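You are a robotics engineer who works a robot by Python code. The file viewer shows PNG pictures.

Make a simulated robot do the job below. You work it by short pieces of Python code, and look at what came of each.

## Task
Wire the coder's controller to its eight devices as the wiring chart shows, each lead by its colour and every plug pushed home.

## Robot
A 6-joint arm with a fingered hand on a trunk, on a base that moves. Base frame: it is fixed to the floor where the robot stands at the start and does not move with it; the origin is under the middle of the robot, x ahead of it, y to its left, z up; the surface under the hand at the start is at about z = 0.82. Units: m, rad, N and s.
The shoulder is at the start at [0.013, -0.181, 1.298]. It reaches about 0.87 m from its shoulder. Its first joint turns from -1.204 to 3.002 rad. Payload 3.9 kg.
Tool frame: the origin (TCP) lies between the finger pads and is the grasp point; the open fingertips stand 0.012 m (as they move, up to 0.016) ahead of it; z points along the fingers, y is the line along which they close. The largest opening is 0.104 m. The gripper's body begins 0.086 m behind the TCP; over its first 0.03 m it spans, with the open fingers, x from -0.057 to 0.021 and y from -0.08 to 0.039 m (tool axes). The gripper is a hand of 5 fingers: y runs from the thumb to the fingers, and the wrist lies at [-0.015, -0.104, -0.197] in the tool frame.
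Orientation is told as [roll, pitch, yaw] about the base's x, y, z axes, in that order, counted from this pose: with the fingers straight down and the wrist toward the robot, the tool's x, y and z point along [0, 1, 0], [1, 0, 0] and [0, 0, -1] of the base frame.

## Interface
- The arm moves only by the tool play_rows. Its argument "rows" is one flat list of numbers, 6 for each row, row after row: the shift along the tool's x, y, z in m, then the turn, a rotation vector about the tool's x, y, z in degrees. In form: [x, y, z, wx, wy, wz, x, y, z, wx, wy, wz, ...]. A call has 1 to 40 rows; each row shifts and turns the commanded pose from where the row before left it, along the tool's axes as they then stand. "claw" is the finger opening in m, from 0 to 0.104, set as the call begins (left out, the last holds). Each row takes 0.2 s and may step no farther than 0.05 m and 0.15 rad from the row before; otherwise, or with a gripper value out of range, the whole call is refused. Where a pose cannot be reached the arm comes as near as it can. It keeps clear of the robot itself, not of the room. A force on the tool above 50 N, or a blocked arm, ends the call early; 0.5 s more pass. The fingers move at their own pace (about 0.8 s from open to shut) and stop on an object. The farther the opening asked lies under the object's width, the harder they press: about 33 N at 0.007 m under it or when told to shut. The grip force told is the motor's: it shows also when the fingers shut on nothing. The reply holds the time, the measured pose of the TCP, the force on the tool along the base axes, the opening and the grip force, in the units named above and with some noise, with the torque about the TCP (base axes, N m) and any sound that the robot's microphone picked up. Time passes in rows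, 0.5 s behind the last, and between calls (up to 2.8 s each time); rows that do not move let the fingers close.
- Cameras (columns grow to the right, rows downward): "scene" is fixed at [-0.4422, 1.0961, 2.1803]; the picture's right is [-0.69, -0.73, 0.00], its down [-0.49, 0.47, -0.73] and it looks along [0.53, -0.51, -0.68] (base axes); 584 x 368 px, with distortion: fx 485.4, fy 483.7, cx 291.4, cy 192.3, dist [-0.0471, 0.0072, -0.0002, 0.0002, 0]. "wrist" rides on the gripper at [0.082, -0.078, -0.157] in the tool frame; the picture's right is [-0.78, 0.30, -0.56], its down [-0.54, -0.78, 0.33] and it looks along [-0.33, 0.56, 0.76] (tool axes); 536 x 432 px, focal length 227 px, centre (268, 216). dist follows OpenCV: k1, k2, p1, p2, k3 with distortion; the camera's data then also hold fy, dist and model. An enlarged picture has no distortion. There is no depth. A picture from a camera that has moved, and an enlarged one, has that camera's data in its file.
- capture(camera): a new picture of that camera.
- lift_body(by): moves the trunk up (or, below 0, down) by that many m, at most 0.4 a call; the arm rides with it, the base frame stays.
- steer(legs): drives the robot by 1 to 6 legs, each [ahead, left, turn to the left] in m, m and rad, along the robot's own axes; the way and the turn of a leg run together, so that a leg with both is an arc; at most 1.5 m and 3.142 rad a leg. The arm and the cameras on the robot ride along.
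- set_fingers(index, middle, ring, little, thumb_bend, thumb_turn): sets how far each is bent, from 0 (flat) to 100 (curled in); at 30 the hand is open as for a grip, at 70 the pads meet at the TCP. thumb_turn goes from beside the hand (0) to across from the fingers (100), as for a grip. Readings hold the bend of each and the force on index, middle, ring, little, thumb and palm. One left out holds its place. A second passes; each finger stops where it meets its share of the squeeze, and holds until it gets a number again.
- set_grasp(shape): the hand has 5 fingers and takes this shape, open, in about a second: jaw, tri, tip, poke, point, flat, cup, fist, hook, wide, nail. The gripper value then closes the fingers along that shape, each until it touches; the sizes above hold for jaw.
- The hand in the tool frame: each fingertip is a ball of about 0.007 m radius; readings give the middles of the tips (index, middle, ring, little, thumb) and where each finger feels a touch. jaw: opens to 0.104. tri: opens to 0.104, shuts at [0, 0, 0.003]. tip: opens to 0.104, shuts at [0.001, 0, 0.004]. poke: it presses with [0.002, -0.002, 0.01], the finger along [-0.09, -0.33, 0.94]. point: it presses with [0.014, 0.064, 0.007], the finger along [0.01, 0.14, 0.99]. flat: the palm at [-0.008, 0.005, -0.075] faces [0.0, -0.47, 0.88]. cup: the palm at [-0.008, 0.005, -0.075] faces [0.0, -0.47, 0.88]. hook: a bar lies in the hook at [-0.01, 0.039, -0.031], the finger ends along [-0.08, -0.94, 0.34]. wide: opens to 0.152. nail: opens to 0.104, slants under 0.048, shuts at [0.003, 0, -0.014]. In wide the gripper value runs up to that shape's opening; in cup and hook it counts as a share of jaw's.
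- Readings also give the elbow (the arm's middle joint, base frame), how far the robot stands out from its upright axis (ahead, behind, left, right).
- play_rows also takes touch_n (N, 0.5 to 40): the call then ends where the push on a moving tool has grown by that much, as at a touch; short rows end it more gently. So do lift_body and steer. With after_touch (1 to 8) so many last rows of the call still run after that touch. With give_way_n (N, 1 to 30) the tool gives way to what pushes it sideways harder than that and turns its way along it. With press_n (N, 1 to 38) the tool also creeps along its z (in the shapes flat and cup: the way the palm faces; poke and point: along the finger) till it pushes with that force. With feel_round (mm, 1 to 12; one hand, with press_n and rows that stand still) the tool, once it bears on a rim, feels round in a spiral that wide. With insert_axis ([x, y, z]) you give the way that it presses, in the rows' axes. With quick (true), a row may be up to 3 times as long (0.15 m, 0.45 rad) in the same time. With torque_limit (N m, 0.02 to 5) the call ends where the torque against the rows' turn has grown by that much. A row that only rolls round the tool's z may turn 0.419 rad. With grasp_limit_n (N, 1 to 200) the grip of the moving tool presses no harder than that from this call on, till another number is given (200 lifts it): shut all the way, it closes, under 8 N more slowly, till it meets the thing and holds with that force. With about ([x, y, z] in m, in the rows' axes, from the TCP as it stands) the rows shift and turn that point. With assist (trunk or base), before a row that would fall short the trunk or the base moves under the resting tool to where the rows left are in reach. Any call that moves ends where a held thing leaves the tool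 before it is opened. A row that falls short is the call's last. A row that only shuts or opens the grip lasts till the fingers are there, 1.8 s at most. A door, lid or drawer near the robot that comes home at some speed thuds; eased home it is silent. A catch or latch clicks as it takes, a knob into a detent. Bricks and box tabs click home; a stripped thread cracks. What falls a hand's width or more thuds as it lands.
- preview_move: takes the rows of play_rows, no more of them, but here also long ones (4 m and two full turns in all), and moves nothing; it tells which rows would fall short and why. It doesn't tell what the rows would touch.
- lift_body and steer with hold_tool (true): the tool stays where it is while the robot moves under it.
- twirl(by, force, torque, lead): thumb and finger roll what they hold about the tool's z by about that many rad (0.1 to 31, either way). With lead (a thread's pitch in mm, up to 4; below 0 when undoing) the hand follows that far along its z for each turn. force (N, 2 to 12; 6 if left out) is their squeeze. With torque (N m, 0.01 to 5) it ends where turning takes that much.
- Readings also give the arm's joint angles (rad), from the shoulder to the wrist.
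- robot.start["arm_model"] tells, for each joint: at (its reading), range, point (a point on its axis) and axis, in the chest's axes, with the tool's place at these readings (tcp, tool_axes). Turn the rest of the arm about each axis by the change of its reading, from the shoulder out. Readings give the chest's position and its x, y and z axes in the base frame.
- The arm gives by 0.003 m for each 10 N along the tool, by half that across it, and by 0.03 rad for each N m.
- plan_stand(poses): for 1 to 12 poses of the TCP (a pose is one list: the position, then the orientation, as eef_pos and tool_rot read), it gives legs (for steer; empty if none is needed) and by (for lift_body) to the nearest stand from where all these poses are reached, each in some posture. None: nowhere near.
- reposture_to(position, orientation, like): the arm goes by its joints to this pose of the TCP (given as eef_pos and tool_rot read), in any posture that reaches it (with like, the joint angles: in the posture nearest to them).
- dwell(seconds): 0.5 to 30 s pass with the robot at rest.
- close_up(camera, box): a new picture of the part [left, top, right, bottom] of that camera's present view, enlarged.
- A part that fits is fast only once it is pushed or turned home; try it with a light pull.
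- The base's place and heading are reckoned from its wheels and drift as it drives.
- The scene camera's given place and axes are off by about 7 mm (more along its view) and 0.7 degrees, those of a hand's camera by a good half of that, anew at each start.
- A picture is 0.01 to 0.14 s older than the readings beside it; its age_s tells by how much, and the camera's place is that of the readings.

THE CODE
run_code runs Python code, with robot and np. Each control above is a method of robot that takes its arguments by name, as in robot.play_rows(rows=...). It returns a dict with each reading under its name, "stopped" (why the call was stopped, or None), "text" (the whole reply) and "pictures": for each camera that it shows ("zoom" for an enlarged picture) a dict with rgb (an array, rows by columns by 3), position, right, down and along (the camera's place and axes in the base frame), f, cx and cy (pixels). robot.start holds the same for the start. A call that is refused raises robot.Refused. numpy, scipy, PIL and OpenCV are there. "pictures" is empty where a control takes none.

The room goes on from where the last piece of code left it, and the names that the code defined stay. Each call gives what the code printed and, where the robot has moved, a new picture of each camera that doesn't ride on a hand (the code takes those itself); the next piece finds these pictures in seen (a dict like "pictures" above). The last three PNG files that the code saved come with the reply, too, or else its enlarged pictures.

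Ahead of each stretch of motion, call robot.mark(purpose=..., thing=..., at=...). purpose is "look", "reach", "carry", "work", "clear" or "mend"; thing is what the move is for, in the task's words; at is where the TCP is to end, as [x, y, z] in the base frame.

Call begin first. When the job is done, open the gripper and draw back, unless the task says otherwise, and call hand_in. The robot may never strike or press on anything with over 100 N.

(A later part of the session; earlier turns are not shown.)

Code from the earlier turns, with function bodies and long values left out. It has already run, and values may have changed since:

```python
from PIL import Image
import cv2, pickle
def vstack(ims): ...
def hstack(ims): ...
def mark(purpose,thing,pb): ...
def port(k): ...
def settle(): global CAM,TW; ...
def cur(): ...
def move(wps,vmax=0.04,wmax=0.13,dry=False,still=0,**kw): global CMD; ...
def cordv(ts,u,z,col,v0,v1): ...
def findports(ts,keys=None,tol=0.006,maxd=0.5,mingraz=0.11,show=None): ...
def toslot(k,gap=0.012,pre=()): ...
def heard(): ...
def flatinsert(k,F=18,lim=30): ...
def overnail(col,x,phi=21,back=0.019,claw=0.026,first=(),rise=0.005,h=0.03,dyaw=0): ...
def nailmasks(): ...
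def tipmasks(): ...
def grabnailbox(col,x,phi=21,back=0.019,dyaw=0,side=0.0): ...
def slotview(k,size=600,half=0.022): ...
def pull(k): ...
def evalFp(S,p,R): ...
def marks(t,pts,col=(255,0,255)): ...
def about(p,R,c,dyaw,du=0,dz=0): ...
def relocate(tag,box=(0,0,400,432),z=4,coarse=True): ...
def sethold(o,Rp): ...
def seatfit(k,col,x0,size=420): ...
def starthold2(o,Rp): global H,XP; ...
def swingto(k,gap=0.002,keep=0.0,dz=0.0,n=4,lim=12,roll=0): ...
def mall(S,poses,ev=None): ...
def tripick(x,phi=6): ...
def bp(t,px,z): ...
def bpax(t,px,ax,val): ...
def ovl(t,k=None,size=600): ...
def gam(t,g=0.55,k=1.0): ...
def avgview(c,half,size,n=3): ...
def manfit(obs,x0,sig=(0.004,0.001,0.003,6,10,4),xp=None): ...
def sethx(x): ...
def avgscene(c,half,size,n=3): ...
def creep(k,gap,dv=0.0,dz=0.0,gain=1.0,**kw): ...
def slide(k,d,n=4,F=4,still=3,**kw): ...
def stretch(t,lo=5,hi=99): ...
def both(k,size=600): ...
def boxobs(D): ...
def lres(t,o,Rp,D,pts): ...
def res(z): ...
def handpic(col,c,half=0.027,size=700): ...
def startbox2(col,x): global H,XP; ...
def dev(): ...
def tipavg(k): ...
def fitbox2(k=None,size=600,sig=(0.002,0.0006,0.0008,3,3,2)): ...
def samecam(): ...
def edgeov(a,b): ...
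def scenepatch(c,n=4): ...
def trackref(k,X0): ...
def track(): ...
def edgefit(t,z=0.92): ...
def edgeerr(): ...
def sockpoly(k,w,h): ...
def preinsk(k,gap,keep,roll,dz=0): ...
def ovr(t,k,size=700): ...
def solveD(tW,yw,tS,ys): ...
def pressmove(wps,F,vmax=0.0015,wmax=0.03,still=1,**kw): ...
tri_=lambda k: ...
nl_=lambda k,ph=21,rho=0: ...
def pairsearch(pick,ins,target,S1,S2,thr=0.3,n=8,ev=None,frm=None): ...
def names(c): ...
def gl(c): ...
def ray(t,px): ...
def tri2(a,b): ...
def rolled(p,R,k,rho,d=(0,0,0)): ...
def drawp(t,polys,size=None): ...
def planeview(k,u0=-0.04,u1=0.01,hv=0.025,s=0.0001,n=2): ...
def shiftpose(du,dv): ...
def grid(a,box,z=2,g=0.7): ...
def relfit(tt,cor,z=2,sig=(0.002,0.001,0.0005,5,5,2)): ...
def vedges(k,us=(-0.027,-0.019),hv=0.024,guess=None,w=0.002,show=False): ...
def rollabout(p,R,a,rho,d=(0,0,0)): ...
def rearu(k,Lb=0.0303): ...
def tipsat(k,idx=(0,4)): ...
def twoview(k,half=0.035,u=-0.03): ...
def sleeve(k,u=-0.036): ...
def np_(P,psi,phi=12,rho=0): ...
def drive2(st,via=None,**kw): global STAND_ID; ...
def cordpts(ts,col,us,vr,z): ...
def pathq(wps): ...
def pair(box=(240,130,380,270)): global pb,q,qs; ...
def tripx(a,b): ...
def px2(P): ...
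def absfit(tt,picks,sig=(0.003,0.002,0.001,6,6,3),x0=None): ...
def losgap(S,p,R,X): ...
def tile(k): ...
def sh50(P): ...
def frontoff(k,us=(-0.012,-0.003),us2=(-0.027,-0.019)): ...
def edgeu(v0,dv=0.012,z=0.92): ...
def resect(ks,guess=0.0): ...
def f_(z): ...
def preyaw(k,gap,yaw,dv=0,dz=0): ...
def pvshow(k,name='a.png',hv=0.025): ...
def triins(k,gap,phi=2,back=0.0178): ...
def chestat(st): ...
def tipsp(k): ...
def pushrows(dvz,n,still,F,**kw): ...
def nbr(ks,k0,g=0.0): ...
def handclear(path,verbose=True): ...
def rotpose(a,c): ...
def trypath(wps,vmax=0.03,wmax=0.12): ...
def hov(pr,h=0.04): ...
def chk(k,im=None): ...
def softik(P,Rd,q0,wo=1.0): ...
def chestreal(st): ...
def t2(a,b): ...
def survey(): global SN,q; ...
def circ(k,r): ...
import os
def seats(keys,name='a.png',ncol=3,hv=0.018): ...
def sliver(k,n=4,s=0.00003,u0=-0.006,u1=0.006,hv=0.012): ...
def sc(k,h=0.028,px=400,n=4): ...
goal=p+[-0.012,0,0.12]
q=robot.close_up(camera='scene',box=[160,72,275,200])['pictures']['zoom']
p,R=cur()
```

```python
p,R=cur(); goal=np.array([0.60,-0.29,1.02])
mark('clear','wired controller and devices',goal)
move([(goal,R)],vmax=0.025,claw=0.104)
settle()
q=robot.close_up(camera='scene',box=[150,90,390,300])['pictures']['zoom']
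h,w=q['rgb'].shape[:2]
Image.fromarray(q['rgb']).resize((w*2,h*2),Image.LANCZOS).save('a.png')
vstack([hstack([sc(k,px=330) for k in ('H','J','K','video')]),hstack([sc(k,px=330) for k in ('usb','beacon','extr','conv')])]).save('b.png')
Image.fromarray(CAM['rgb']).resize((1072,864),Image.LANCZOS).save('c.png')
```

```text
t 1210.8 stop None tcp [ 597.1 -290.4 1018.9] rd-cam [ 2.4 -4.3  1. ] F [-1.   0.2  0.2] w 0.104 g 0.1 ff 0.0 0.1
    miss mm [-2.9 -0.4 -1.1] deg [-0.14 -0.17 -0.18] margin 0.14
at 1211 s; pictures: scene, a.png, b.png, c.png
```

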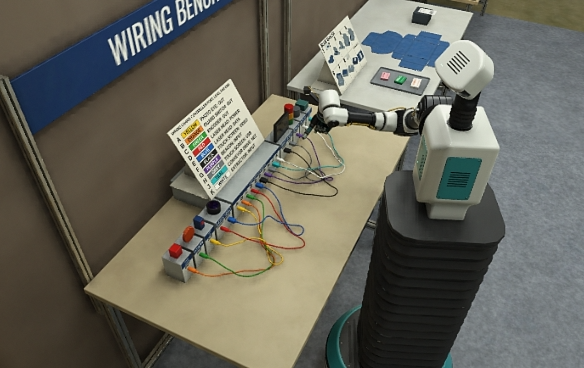

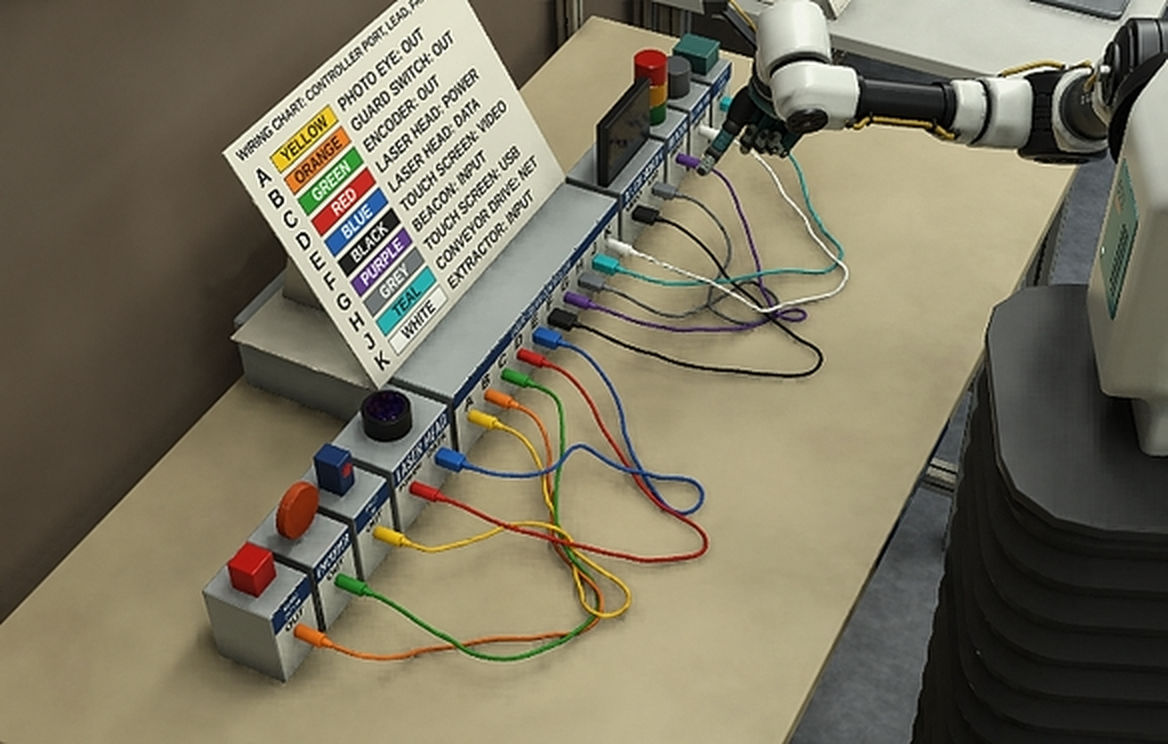

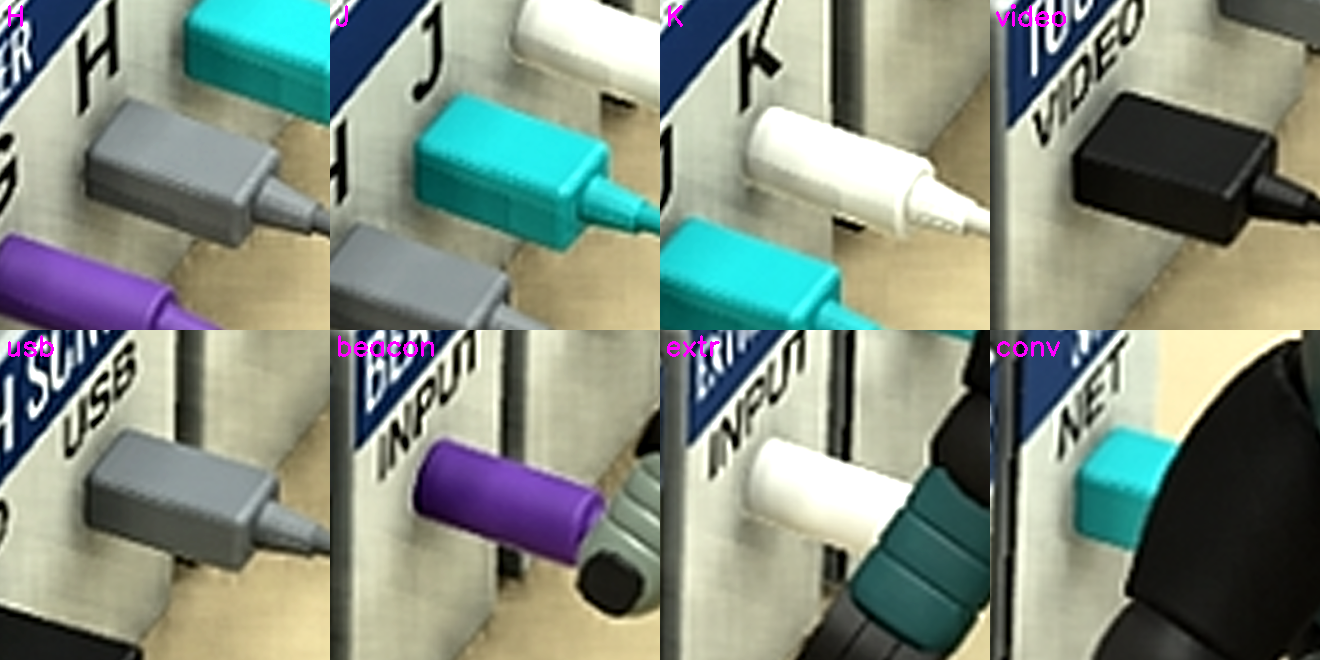

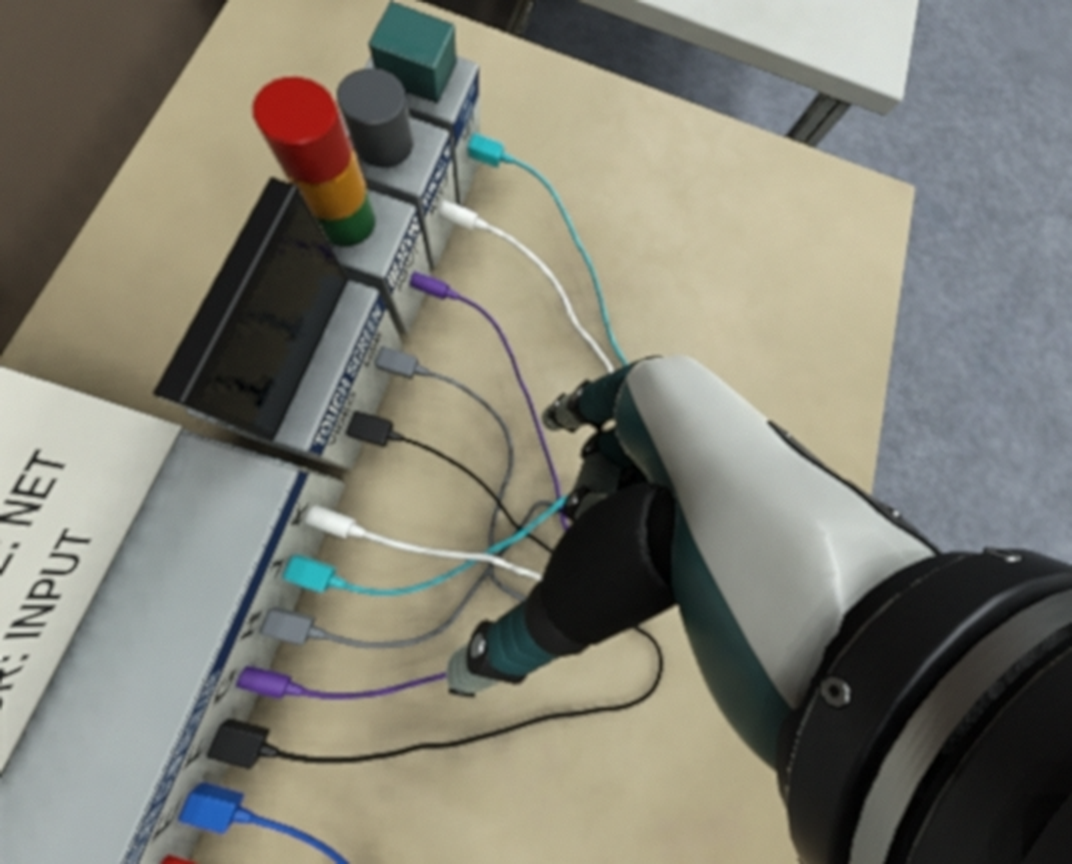

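Request:
hand_in()

```text
Handed in.
```

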